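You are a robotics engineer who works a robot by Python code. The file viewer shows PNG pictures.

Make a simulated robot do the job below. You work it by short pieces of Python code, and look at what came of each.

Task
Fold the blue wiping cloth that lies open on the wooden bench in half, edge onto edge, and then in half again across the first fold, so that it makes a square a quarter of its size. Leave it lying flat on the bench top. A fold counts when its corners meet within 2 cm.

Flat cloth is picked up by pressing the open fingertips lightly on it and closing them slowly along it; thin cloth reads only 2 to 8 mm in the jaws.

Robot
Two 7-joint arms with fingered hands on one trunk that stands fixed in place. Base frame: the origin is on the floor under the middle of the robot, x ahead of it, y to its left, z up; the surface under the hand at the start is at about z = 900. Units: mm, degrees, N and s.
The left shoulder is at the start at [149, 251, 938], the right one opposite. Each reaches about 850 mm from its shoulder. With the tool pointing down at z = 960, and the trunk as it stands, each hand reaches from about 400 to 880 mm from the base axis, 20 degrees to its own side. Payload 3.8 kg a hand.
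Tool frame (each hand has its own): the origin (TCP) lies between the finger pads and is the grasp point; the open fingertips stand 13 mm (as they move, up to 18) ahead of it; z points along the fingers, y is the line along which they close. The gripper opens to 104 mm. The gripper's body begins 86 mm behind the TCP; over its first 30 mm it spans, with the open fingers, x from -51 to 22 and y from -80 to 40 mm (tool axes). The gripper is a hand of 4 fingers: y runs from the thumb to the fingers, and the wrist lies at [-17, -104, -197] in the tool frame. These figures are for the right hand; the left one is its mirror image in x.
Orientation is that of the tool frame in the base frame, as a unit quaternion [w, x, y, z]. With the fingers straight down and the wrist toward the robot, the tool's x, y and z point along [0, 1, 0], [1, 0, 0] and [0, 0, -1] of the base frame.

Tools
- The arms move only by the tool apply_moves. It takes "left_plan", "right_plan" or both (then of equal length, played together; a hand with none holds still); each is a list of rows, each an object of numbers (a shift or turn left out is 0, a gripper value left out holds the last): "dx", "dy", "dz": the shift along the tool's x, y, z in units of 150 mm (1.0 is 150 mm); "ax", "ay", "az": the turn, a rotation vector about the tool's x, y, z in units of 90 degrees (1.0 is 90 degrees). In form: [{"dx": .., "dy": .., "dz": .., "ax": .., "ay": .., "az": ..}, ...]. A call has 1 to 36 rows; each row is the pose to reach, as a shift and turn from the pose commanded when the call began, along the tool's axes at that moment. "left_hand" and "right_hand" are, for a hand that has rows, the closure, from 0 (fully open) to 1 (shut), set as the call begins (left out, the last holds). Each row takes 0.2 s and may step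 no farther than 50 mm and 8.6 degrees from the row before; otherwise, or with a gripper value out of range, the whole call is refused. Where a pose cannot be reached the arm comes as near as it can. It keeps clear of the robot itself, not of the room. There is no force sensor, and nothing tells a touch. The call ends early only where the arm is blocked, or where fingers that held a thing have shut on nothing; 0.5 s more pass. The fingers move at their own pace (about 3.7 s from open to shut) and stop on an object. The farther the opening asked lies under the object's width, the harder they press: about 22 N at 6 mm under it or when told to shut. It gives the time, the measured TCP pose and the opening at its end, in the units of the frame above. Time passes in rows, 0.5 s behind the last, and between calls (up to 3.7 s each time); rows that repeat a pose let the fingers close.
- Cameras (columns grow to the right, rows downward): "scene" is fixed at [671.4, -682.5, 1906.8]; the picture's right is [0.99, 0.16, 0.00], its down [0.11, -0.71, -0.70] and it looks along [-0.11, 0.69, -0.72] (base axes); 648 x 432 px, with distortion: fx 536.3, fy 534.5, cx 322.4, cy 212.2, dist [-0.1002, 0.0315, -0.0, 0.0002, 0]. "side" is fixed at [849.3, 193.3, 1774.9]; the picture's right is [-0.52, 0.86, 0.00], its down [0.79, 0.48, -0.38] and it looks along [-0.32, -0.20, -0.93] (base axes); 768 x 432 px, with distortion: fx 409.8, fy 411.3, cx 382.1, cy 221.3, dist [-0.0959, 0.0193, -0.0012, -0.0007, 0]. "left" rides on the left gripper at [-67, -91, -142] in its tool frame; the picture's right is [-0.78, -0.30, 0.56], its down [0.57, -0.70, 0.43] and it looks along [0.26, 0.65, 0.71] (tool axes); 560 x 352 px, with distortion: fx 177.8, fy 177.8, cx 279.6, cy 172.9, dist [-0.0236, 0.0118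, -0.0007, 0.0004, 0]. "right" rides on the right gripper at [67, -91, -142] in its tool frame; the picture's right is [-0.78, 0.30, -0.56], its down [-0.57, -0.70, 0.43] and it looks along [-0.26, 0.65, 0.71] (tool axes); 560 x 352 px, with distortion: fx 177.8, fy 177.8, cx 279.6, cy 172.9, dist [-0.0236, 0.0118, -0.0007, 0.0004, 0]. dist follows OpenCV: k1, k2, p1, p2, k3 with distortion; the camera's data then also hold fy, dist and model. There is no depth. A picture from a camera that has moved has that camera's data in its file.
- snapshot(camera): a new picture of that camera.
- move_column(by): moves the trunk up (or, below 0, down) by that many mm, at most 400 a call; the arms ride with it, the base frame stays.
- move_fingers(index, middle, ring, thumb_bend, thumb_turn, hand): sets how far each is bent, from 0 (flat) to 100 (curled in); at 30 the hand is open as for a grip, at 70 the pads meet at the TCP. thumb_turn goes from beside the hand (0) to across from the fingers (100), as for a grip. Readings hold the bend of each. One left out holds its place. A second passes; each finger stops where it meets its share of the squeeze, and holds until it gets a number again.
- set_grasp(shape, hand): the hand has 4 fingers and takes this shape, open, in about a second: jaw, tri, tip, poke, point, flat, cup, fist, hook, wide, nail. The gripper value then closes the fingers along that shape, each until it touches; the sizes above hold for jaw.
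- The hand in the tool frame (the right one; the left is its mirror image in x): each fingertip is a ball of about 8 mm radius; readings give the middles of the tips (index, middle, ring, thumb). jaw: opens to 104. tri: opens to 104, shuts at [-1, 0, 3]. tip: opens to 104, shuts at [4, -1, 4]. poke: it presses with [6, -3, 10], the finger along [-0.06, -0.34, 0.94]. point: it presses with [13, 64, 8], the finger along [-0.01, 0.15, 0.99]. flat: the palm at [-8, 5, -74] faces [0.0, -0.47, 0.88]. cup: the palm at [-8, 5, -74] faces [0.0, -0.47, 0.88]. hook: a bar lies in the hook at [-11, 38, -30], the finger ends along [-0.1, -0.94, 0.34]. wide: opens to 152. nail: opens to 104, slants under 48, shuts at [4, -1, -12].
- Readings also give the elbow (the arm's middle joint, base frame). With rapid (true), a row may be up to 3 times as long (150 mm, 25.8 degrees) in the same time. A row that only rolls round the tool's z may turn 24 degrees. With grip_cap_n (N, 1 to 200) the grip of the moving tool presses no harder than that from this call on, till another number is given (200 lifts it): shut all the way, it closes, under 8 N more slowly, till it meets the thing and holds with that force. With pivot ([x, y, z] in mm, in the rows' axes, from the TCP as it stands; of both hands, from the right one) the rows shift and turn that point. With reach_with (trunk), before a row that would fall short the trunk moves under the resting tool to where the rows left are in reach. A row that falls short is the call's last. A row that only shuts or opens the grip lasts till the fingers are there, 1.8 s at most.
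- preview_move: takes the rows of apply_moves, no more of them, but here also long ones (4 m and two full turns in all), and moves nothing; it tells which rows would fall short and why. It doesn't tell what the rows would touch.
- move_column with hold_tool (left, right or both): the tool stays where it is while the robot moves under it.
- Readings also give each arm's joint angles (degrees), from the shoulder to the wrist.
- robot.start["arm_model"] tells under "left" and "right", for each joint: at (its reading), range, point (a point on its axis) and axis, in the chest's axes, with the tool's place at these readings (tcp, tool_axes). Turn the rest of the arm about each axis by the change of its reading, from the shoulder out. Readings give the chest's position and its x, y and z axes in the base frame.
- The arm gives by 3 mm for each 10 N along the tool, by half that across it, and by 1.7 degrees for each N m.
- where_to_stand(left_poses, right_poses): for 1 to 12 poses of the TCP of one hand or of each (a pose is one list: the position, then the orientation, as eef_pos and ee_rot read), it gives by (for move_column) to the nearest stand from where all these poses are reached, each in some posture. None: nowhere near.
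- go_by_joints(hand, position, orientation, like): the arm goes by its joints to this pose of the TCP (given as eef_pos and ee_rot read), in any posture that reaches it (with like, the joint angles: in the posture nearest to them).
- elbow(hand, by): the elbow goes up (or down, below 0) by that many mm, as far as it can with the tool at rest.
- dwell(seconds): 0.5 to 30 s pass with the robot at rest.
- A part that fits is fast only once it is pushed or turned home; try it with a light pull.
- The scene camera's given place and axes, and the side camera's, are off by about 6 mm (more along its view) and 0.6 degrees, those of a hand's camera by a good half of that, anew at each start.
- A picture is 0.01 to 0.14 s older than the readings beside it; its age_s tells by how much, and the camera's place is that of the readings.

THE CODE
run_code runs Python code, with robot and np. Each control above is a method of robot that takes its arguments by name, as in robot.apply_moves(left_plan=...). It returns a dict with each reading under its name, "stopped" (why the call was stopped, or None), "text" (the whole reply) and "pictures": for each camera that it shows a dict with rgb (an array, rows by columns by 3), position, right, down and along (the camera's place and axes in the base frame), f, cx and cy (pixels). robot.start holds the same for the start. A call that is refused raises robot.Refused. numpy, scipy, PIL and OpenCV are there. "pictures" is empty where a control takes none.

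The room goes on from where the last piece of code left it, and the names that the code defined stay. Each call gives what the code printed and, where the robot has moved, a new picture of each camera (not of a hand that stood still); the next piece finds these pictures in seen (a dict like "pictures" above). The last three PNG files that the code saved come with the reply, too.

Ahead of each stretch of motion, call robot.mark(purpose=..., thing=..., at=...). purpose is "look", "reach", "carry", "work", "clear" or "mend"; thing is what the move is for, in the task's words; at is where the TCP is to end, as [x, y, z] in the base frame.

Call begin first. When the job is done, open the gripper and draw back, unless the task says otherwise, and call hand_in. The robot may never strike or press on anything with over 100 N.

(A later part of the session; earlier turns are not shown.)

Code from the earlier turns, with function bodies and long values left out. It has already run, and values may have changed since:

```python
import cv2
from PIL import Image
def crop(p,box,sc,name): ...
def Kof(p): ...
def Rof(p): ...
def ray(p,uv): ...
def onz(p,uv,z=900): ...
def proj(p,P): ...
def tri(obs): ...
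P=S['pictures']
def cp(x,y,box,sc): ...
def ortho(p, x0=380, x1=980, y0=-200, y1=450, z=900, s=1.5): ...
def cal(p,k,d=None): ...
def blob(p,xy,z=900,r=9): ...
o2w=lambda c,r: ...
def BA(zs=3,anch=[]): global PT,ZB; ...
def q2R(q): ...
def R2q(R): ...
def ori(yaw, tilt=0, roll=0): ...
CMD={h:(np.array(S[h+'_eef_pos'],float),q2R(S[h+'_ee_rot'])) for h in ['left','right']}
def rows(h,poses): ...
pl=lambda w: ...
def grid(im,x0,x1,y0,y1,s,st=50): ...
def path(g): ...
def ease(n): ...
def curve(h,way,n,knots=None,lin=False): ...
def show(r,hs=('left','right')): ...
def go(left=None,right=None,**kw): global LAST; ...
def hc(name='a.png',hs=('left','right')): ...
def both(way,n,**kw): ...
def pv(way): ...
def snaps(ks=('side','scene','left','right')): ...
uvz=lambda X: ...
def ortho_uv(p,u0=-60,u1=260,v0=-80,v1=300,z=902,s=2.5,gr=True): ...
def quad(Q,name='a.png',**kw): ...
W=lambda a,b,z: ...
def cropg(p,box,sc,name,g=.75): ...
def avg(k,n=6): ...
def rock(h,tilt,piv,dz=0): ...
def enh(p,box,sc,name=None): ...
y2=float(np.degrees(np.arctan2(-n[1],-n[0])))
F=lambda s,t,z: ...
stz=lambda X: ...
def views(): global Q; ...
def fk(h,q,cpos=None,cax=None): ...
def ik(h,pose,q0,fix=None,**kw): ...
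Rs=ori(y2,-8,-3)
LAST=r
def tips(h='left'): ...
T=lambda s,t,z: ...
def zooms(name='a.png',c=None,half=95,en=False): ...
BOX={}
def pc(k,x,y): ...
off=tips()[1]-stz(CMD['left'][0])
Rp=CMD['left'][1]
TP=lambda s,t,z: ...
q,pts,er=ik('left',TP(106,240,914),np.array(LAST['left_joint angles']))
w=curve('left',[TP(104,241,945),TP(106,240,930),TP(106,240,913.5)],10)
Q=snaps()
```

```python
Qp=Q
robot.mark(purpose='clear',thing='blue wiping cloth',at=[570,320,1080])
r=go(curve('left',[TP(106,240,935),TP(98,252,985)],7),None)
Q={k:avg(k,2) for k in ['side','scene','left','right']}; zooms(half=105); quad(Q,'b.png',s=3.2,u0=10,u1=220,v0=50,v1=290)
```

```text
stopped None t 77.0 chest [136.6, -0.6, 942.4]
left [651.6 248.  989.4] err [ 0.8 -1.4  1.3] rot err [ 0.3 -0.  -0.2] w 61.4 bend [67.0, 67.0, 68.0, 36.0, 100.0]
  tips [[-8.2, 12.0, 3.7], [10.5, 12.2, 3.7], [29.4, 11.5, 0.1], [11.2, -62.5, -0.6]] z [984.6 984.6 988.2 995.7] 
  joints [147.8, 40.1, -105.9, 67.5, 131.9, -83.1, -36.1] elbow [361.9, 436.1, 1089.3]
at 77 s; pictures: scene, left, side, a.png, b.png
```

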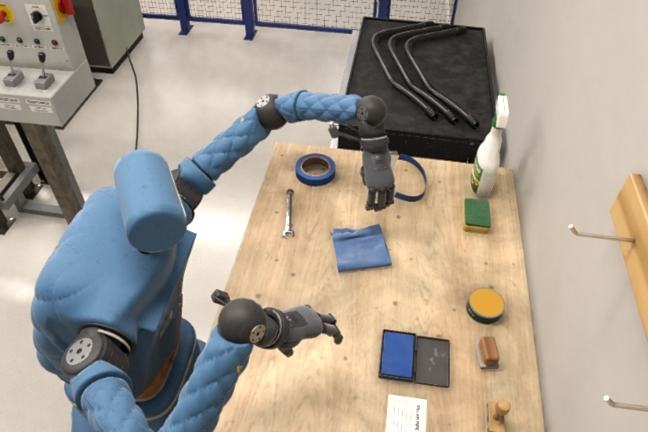

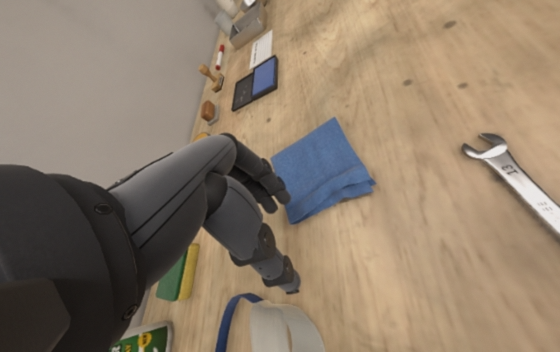

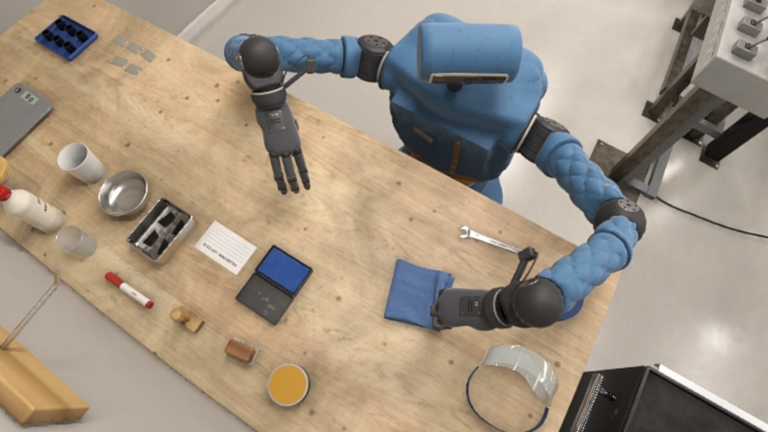

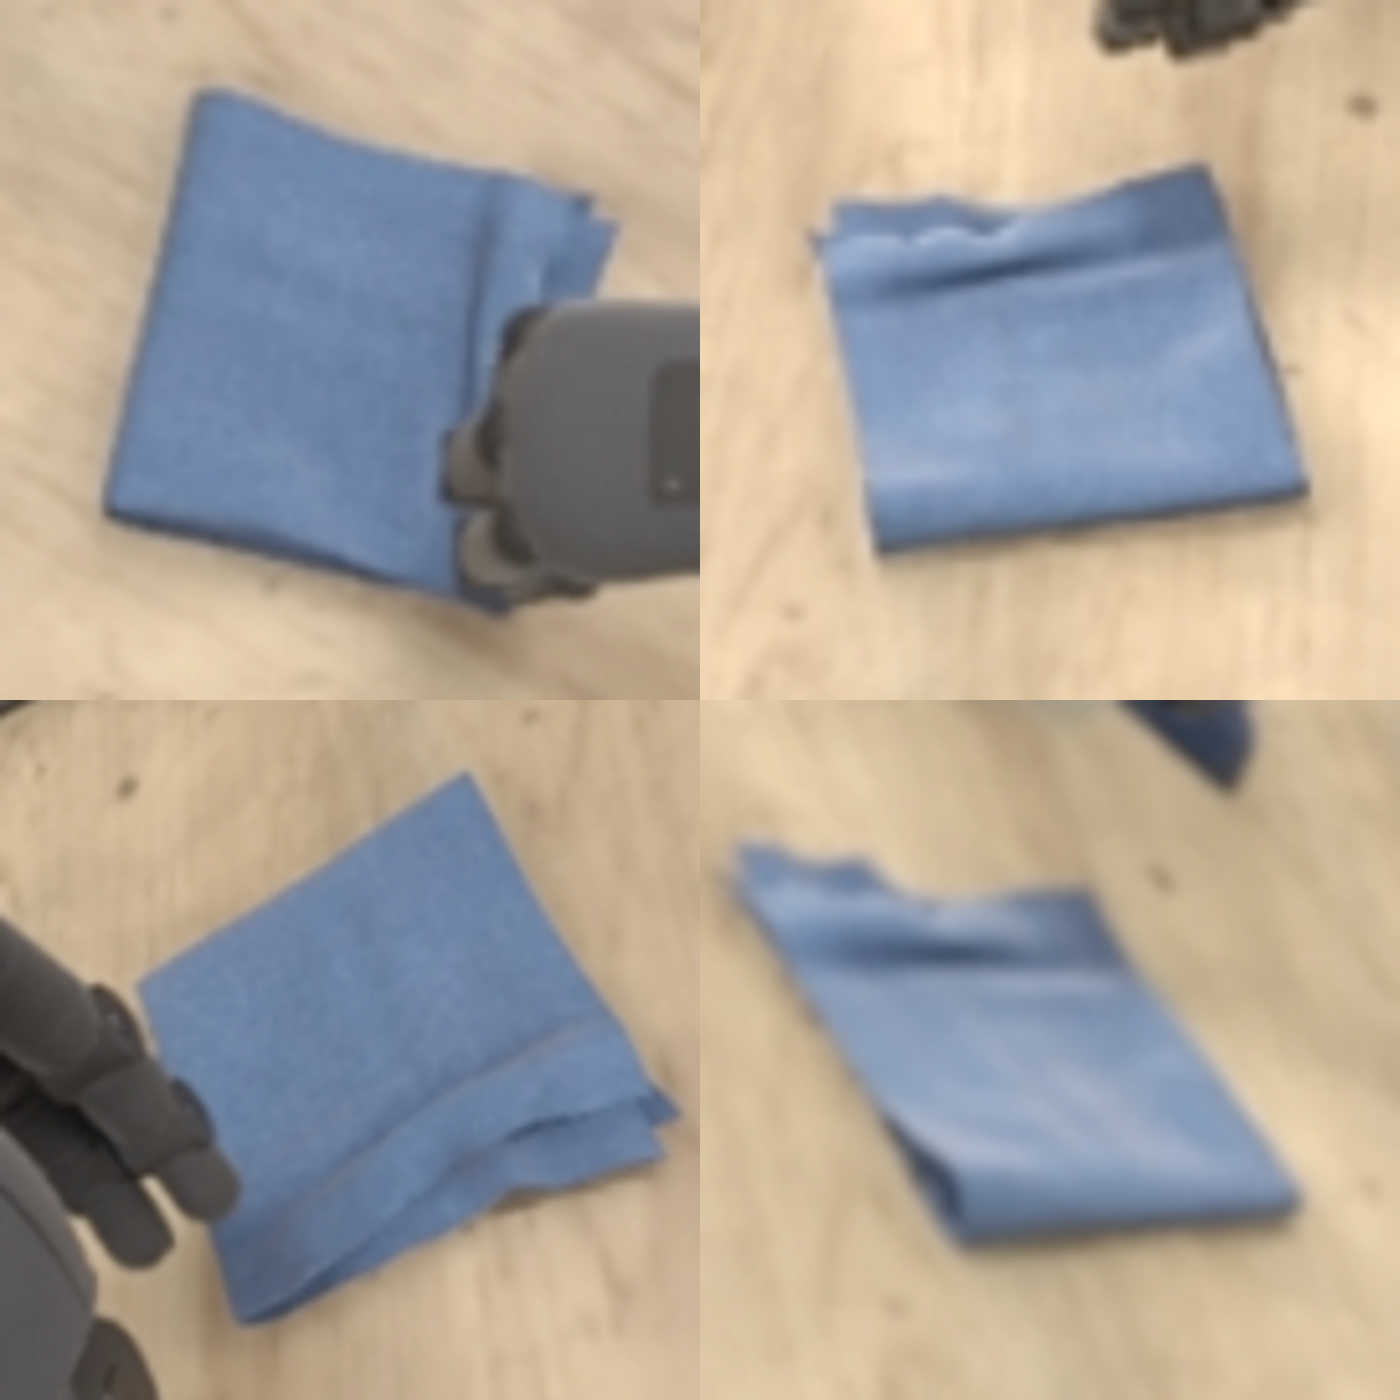

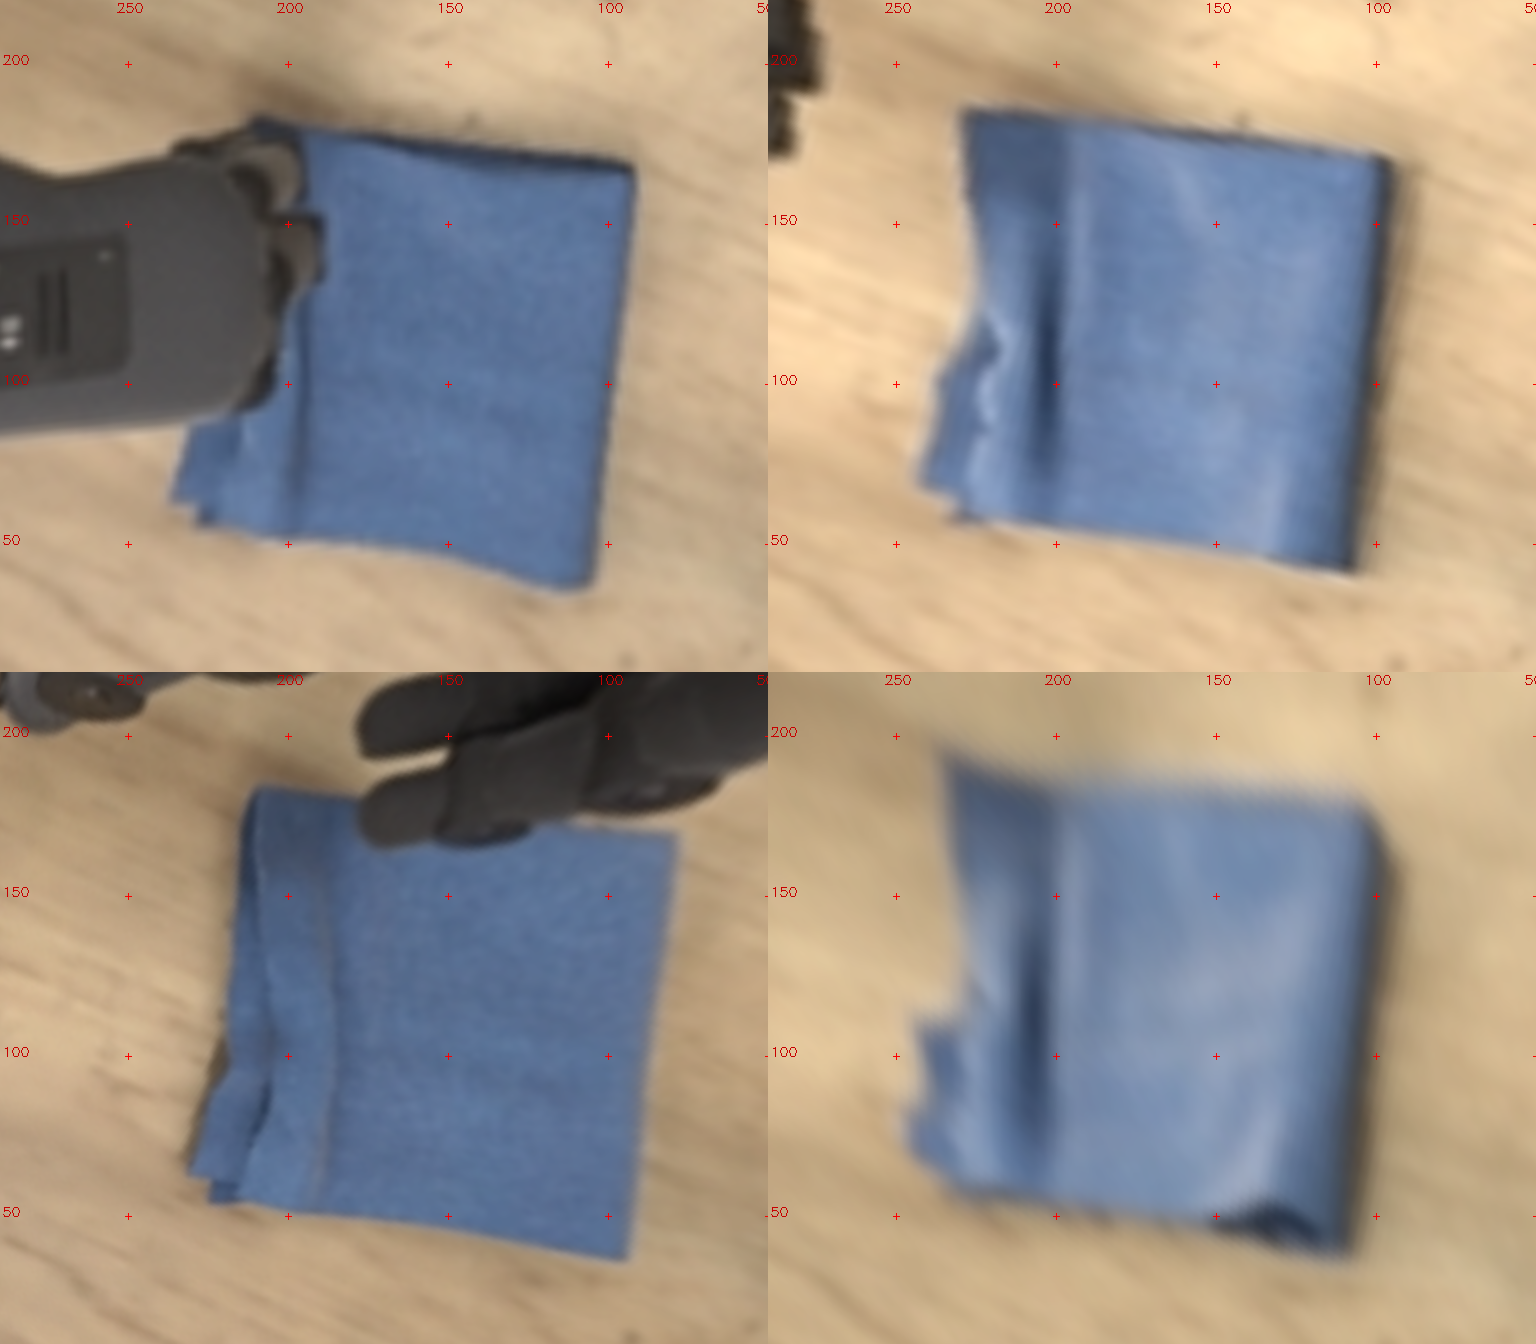

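```python
res={}
for nm,o in {'c2':[pc('left',682,1114),pc('scene',808,230),pc('side',598,196)],
 'c3':[pc('left',667,1159),pc('scene',832,200),pc('right',735,843),pc('side',622,223)],
 'c4':[pc('left',648,1095),pc('scene',820,240),pc('side',573,195)],
 'far_top':[pc('left',243,1320),pc('scene',1208,162),pc('right',1092,888)],
 }.items():
    X,er=tri(o); res[nm]=stz(X); print(nm,res[nm],np.array(er))
res['c1']=np.array([1.9,249.5,902.5])
import itertools
for a,b in itertools.combinations(['c1','c2','c3','c4'],2): print(a,b,round(np.linalg.norm(res[a]-res[b]),1))
lo=stz(onz(*pc('side',505,620),904)); print(lo,np.linalg.norm(lo-res['far_top']))
ims=[ortho_uv(Q[k],u0=35,u1=95,v0=195,v1=255,z=908,s=10,gr=False) for k in ['left','side']]+[ortho_uv(Qp['left'],u0=35,u1=95,v0=195,v1=255,z=908,s=10,gr=False)]
Image.fromarray(np.hstack([grid(np.clip((i.astype(float)-50)*1.8,0,255).astype('u1'),35,95,195,255,10,10) for i in ims])).save('a.png')
```

```text
c2 [-10.  248.5 908.9] [1.6 0.4 1.9]
c3 [ -3.1 258.  909.7] [2.  1.8 3.  1.2]
c4 [ -6.8 241.4 911.7] [0.8 0.9 1. ]
far_top [111.8 255.2 916.2] [2.  3.8 3.3]
c1 c2 13.6
c1 c3 12.2
c1 c4 15.0
c2 c3 11.7
c2 c4 8.3
c3 c4 17.1
[120.3 250.2 904. ] 15.65871377847612
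at 77 s; pictures: a.png
```

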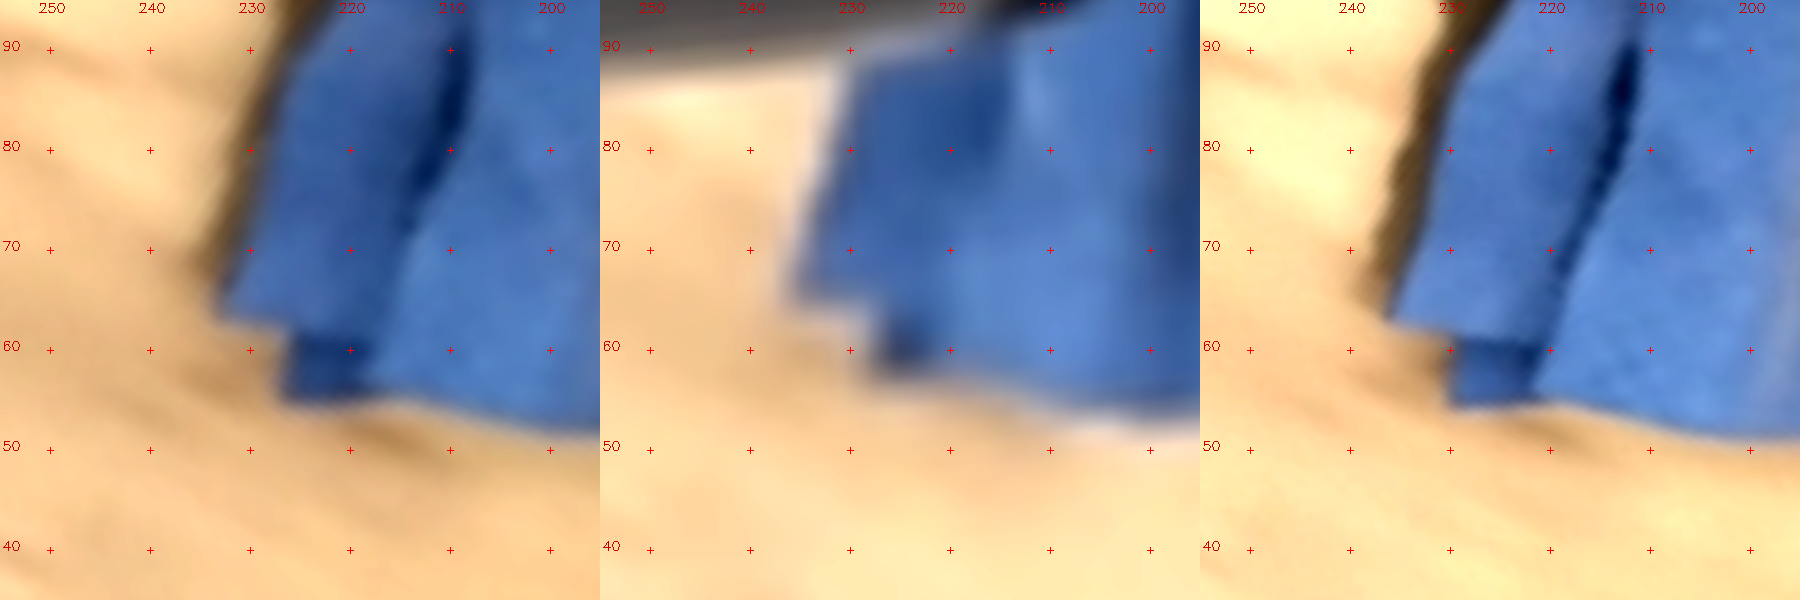

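```python
end=(np.array([570,330,1085.]),ori(-25))
tx=robot.preview_move(left_plan=rows('left',[end]))['text']; print(tx)
q,pts,er=ik('left',end,np.array(LAST['left_joint angles'])); print(q,pts[3],er)
if tx.startswith('every') and pts[3][2]>1040:
    robot.mark(purpose='clear',thing='blue wiping cloth',at=[570,330,1085])
    r=go(curve('left',[(np.array([630,268,1035.]),ori(y2+20,-3)),end],10),[CMD['right']]*10,left_hand=0,right_hand=0)
Q=snaps(); zooms(half=105)
Image.fromarray(np.vstack([np.hstack([P['side']['rgb'],P['scene']['rgb']]),np.hstack([Q['side']['rgb'],Q['scene']['rgb']])])).save('b.png')
```

```text
every row is in reach
left fingertips at the last pose, as now bent (base frame): [[578.0, 317.0, 1081.0], [586.0, 335.0, 1081.0], [593.0, 352.0, 1085.0], [519.0, 367.0, 1086.0]]
[ 169.6   55.4 -109.6   84.6  116.8  -85.7    6.5] [ 264.5  499.3 1108.8] 0.0013443310711548678
stopped None t 79.8 chest [136.2, -0.3, 942.4]
left [ 570.   329.6 1086.2] err [ 0.  -0.4  1.2] rot err [-0.1  0.1 -0.3] w 95.3 bend [33.0, 30.0, 30.0, 35.0, 98.0]
  tips [[-12.0, 55.6, 3.5], [10.9, 59.4, 3.6], [34.6, 59.1, 0.1], [0.7, -60.5, 0.7]] z [1082.7 1082.7 1086.2 1085.4] 
  joints [154.7, 56.6, -85.9, 85.1, 107.1, -95.2, 10.9] elbow [293.0, 507.2, 1077.0]
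right [ 557.7 -188.4 1031.3] err [-2.3  1.6  1.3] rot err [-0.2  0.1  0. ] w 104.1 bend [30.0, 30.0, 30.0, 30.0, 98.0]
  tips [[11.9, 58.5, 3.5], [-11.5, 58.8, 4.6], [-35.5, 58.8, 1.2], [0.2, -59.9, 1.7]] z [1028.  1026.9 1030.3 1029.4] 
  joints [131.4, 46.8, -62.3, 98.7, 103.9, -92.6, 15.2] elbow [370.7, -464.0, 1033.0]
at 81 s; pictures: scene, right, left, side, a.png, b.png
```

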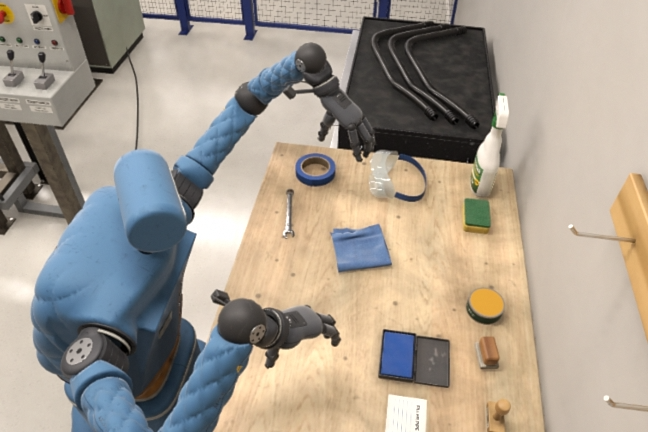

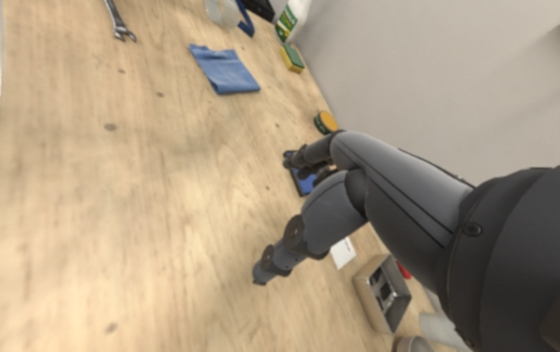

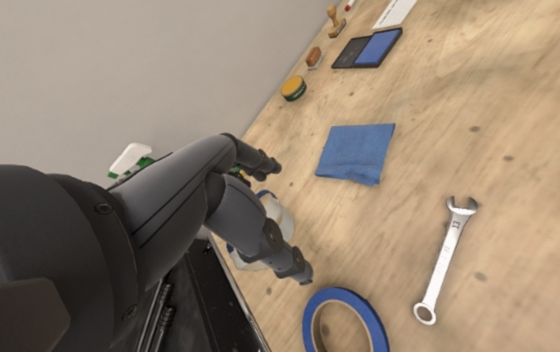

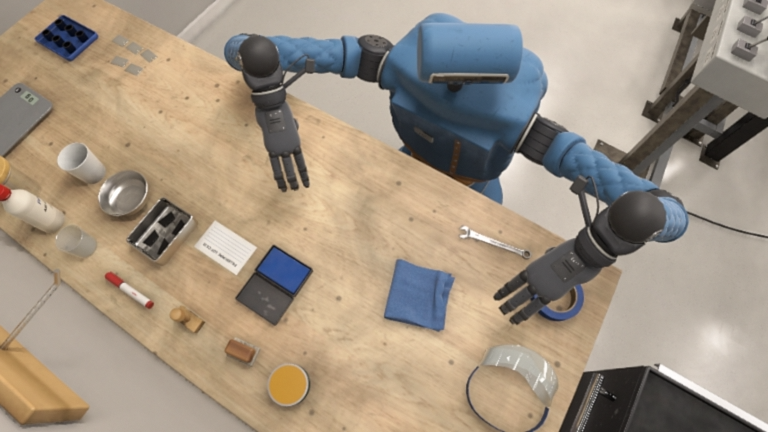

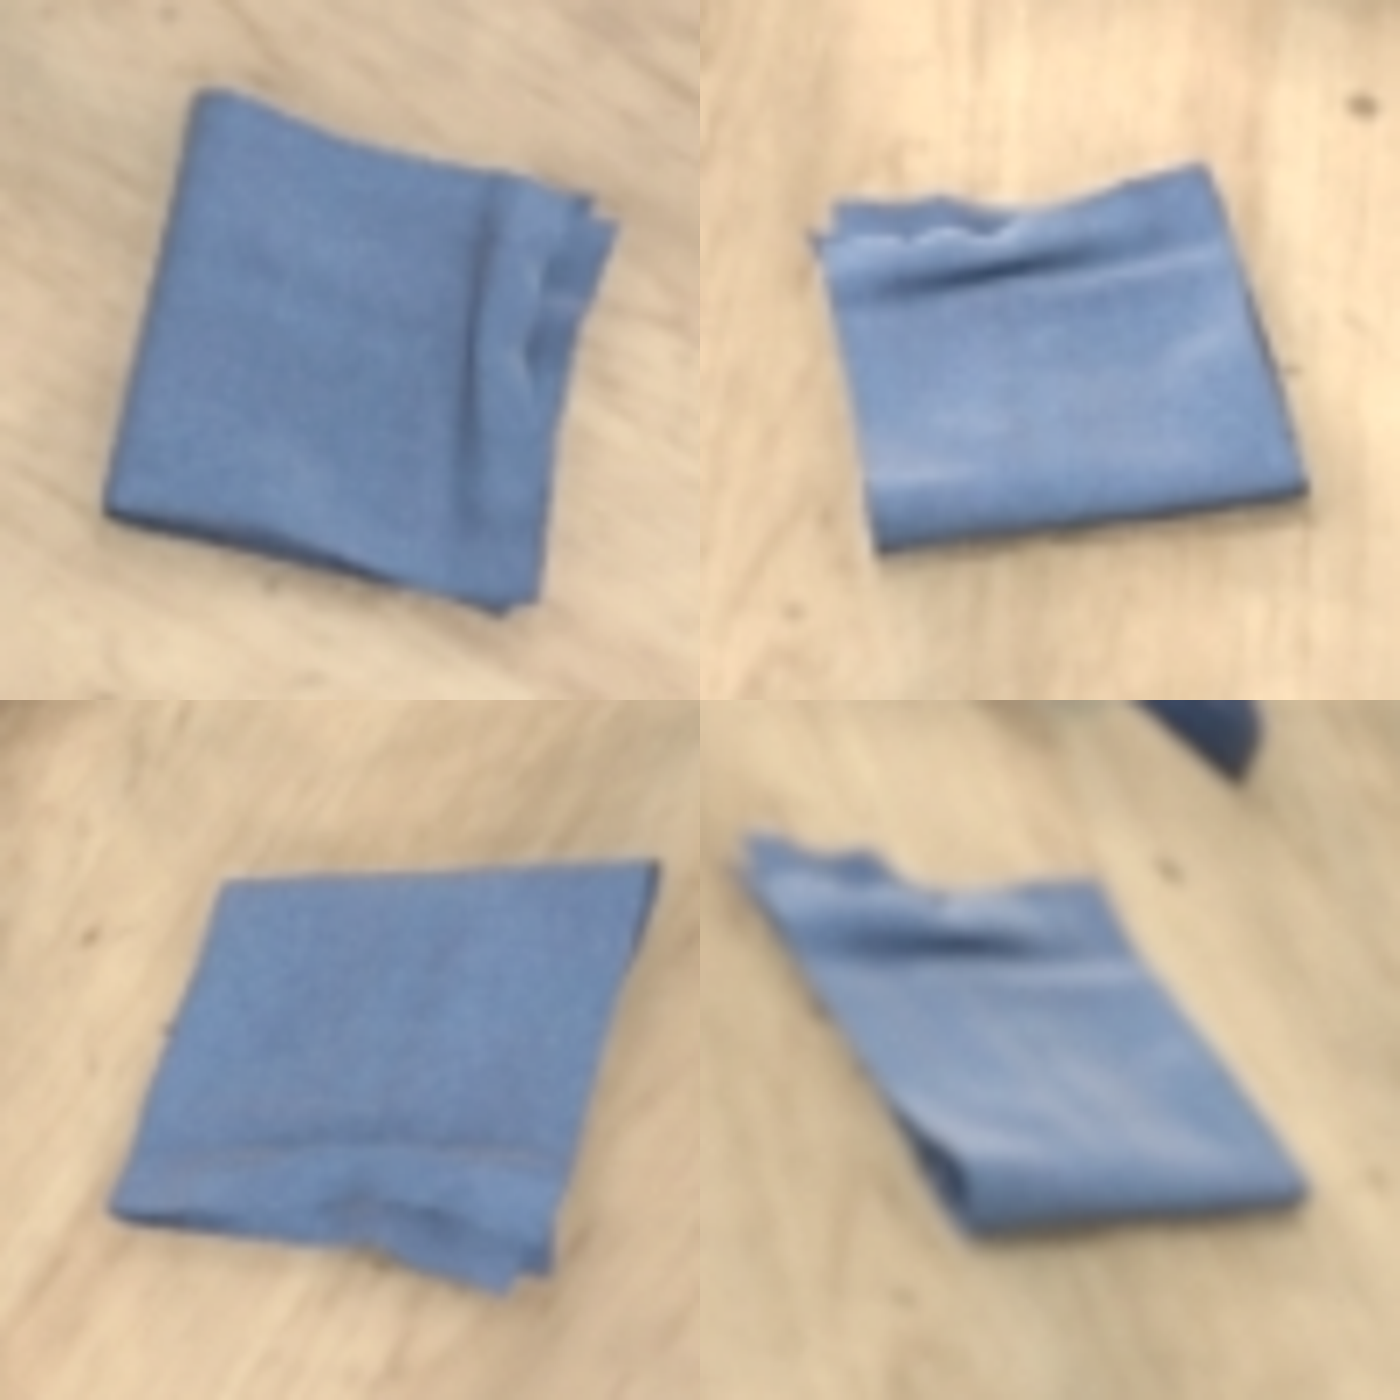

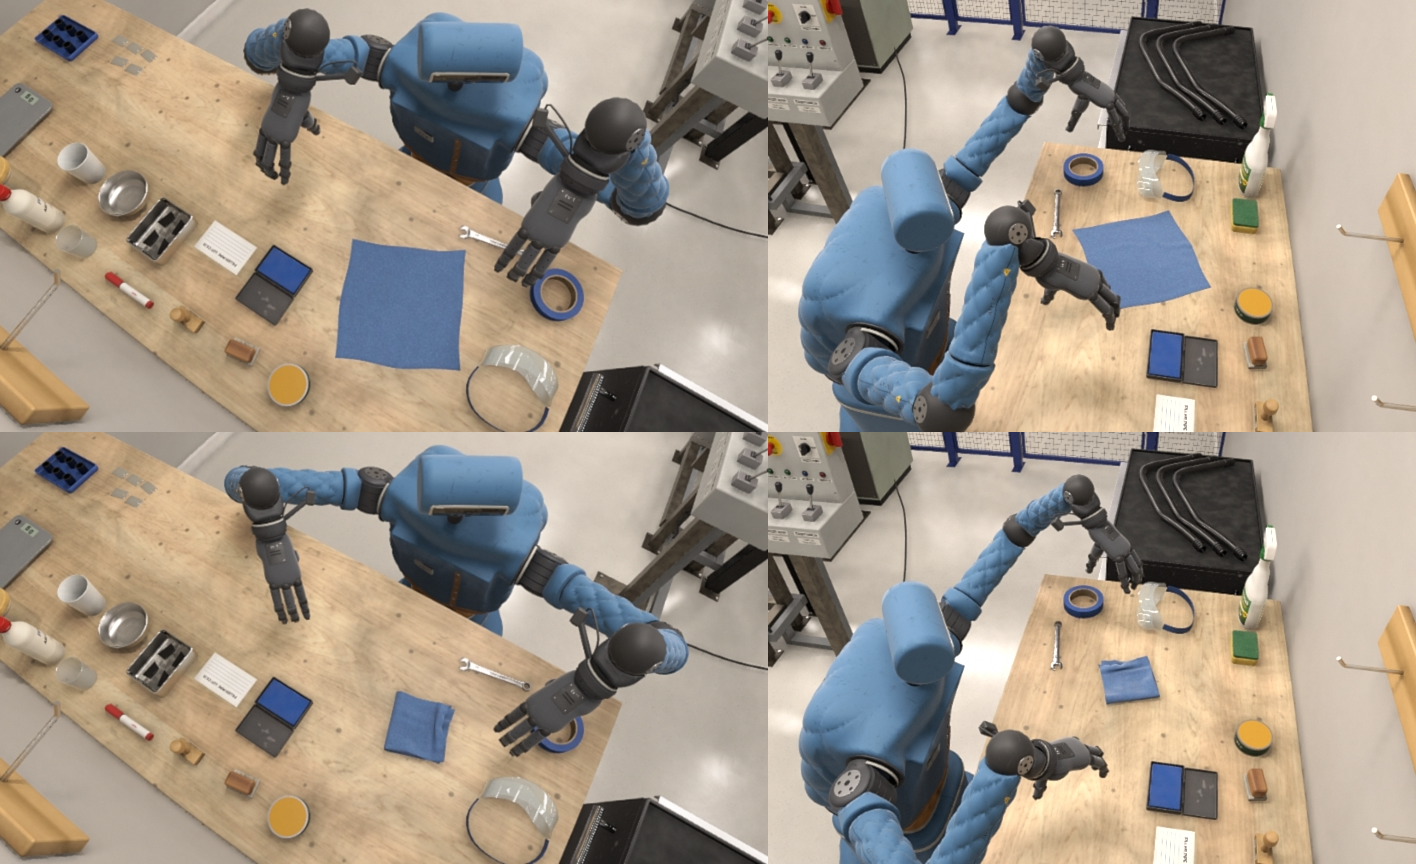

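Request:
hand_in()

```text
Handed in.
```

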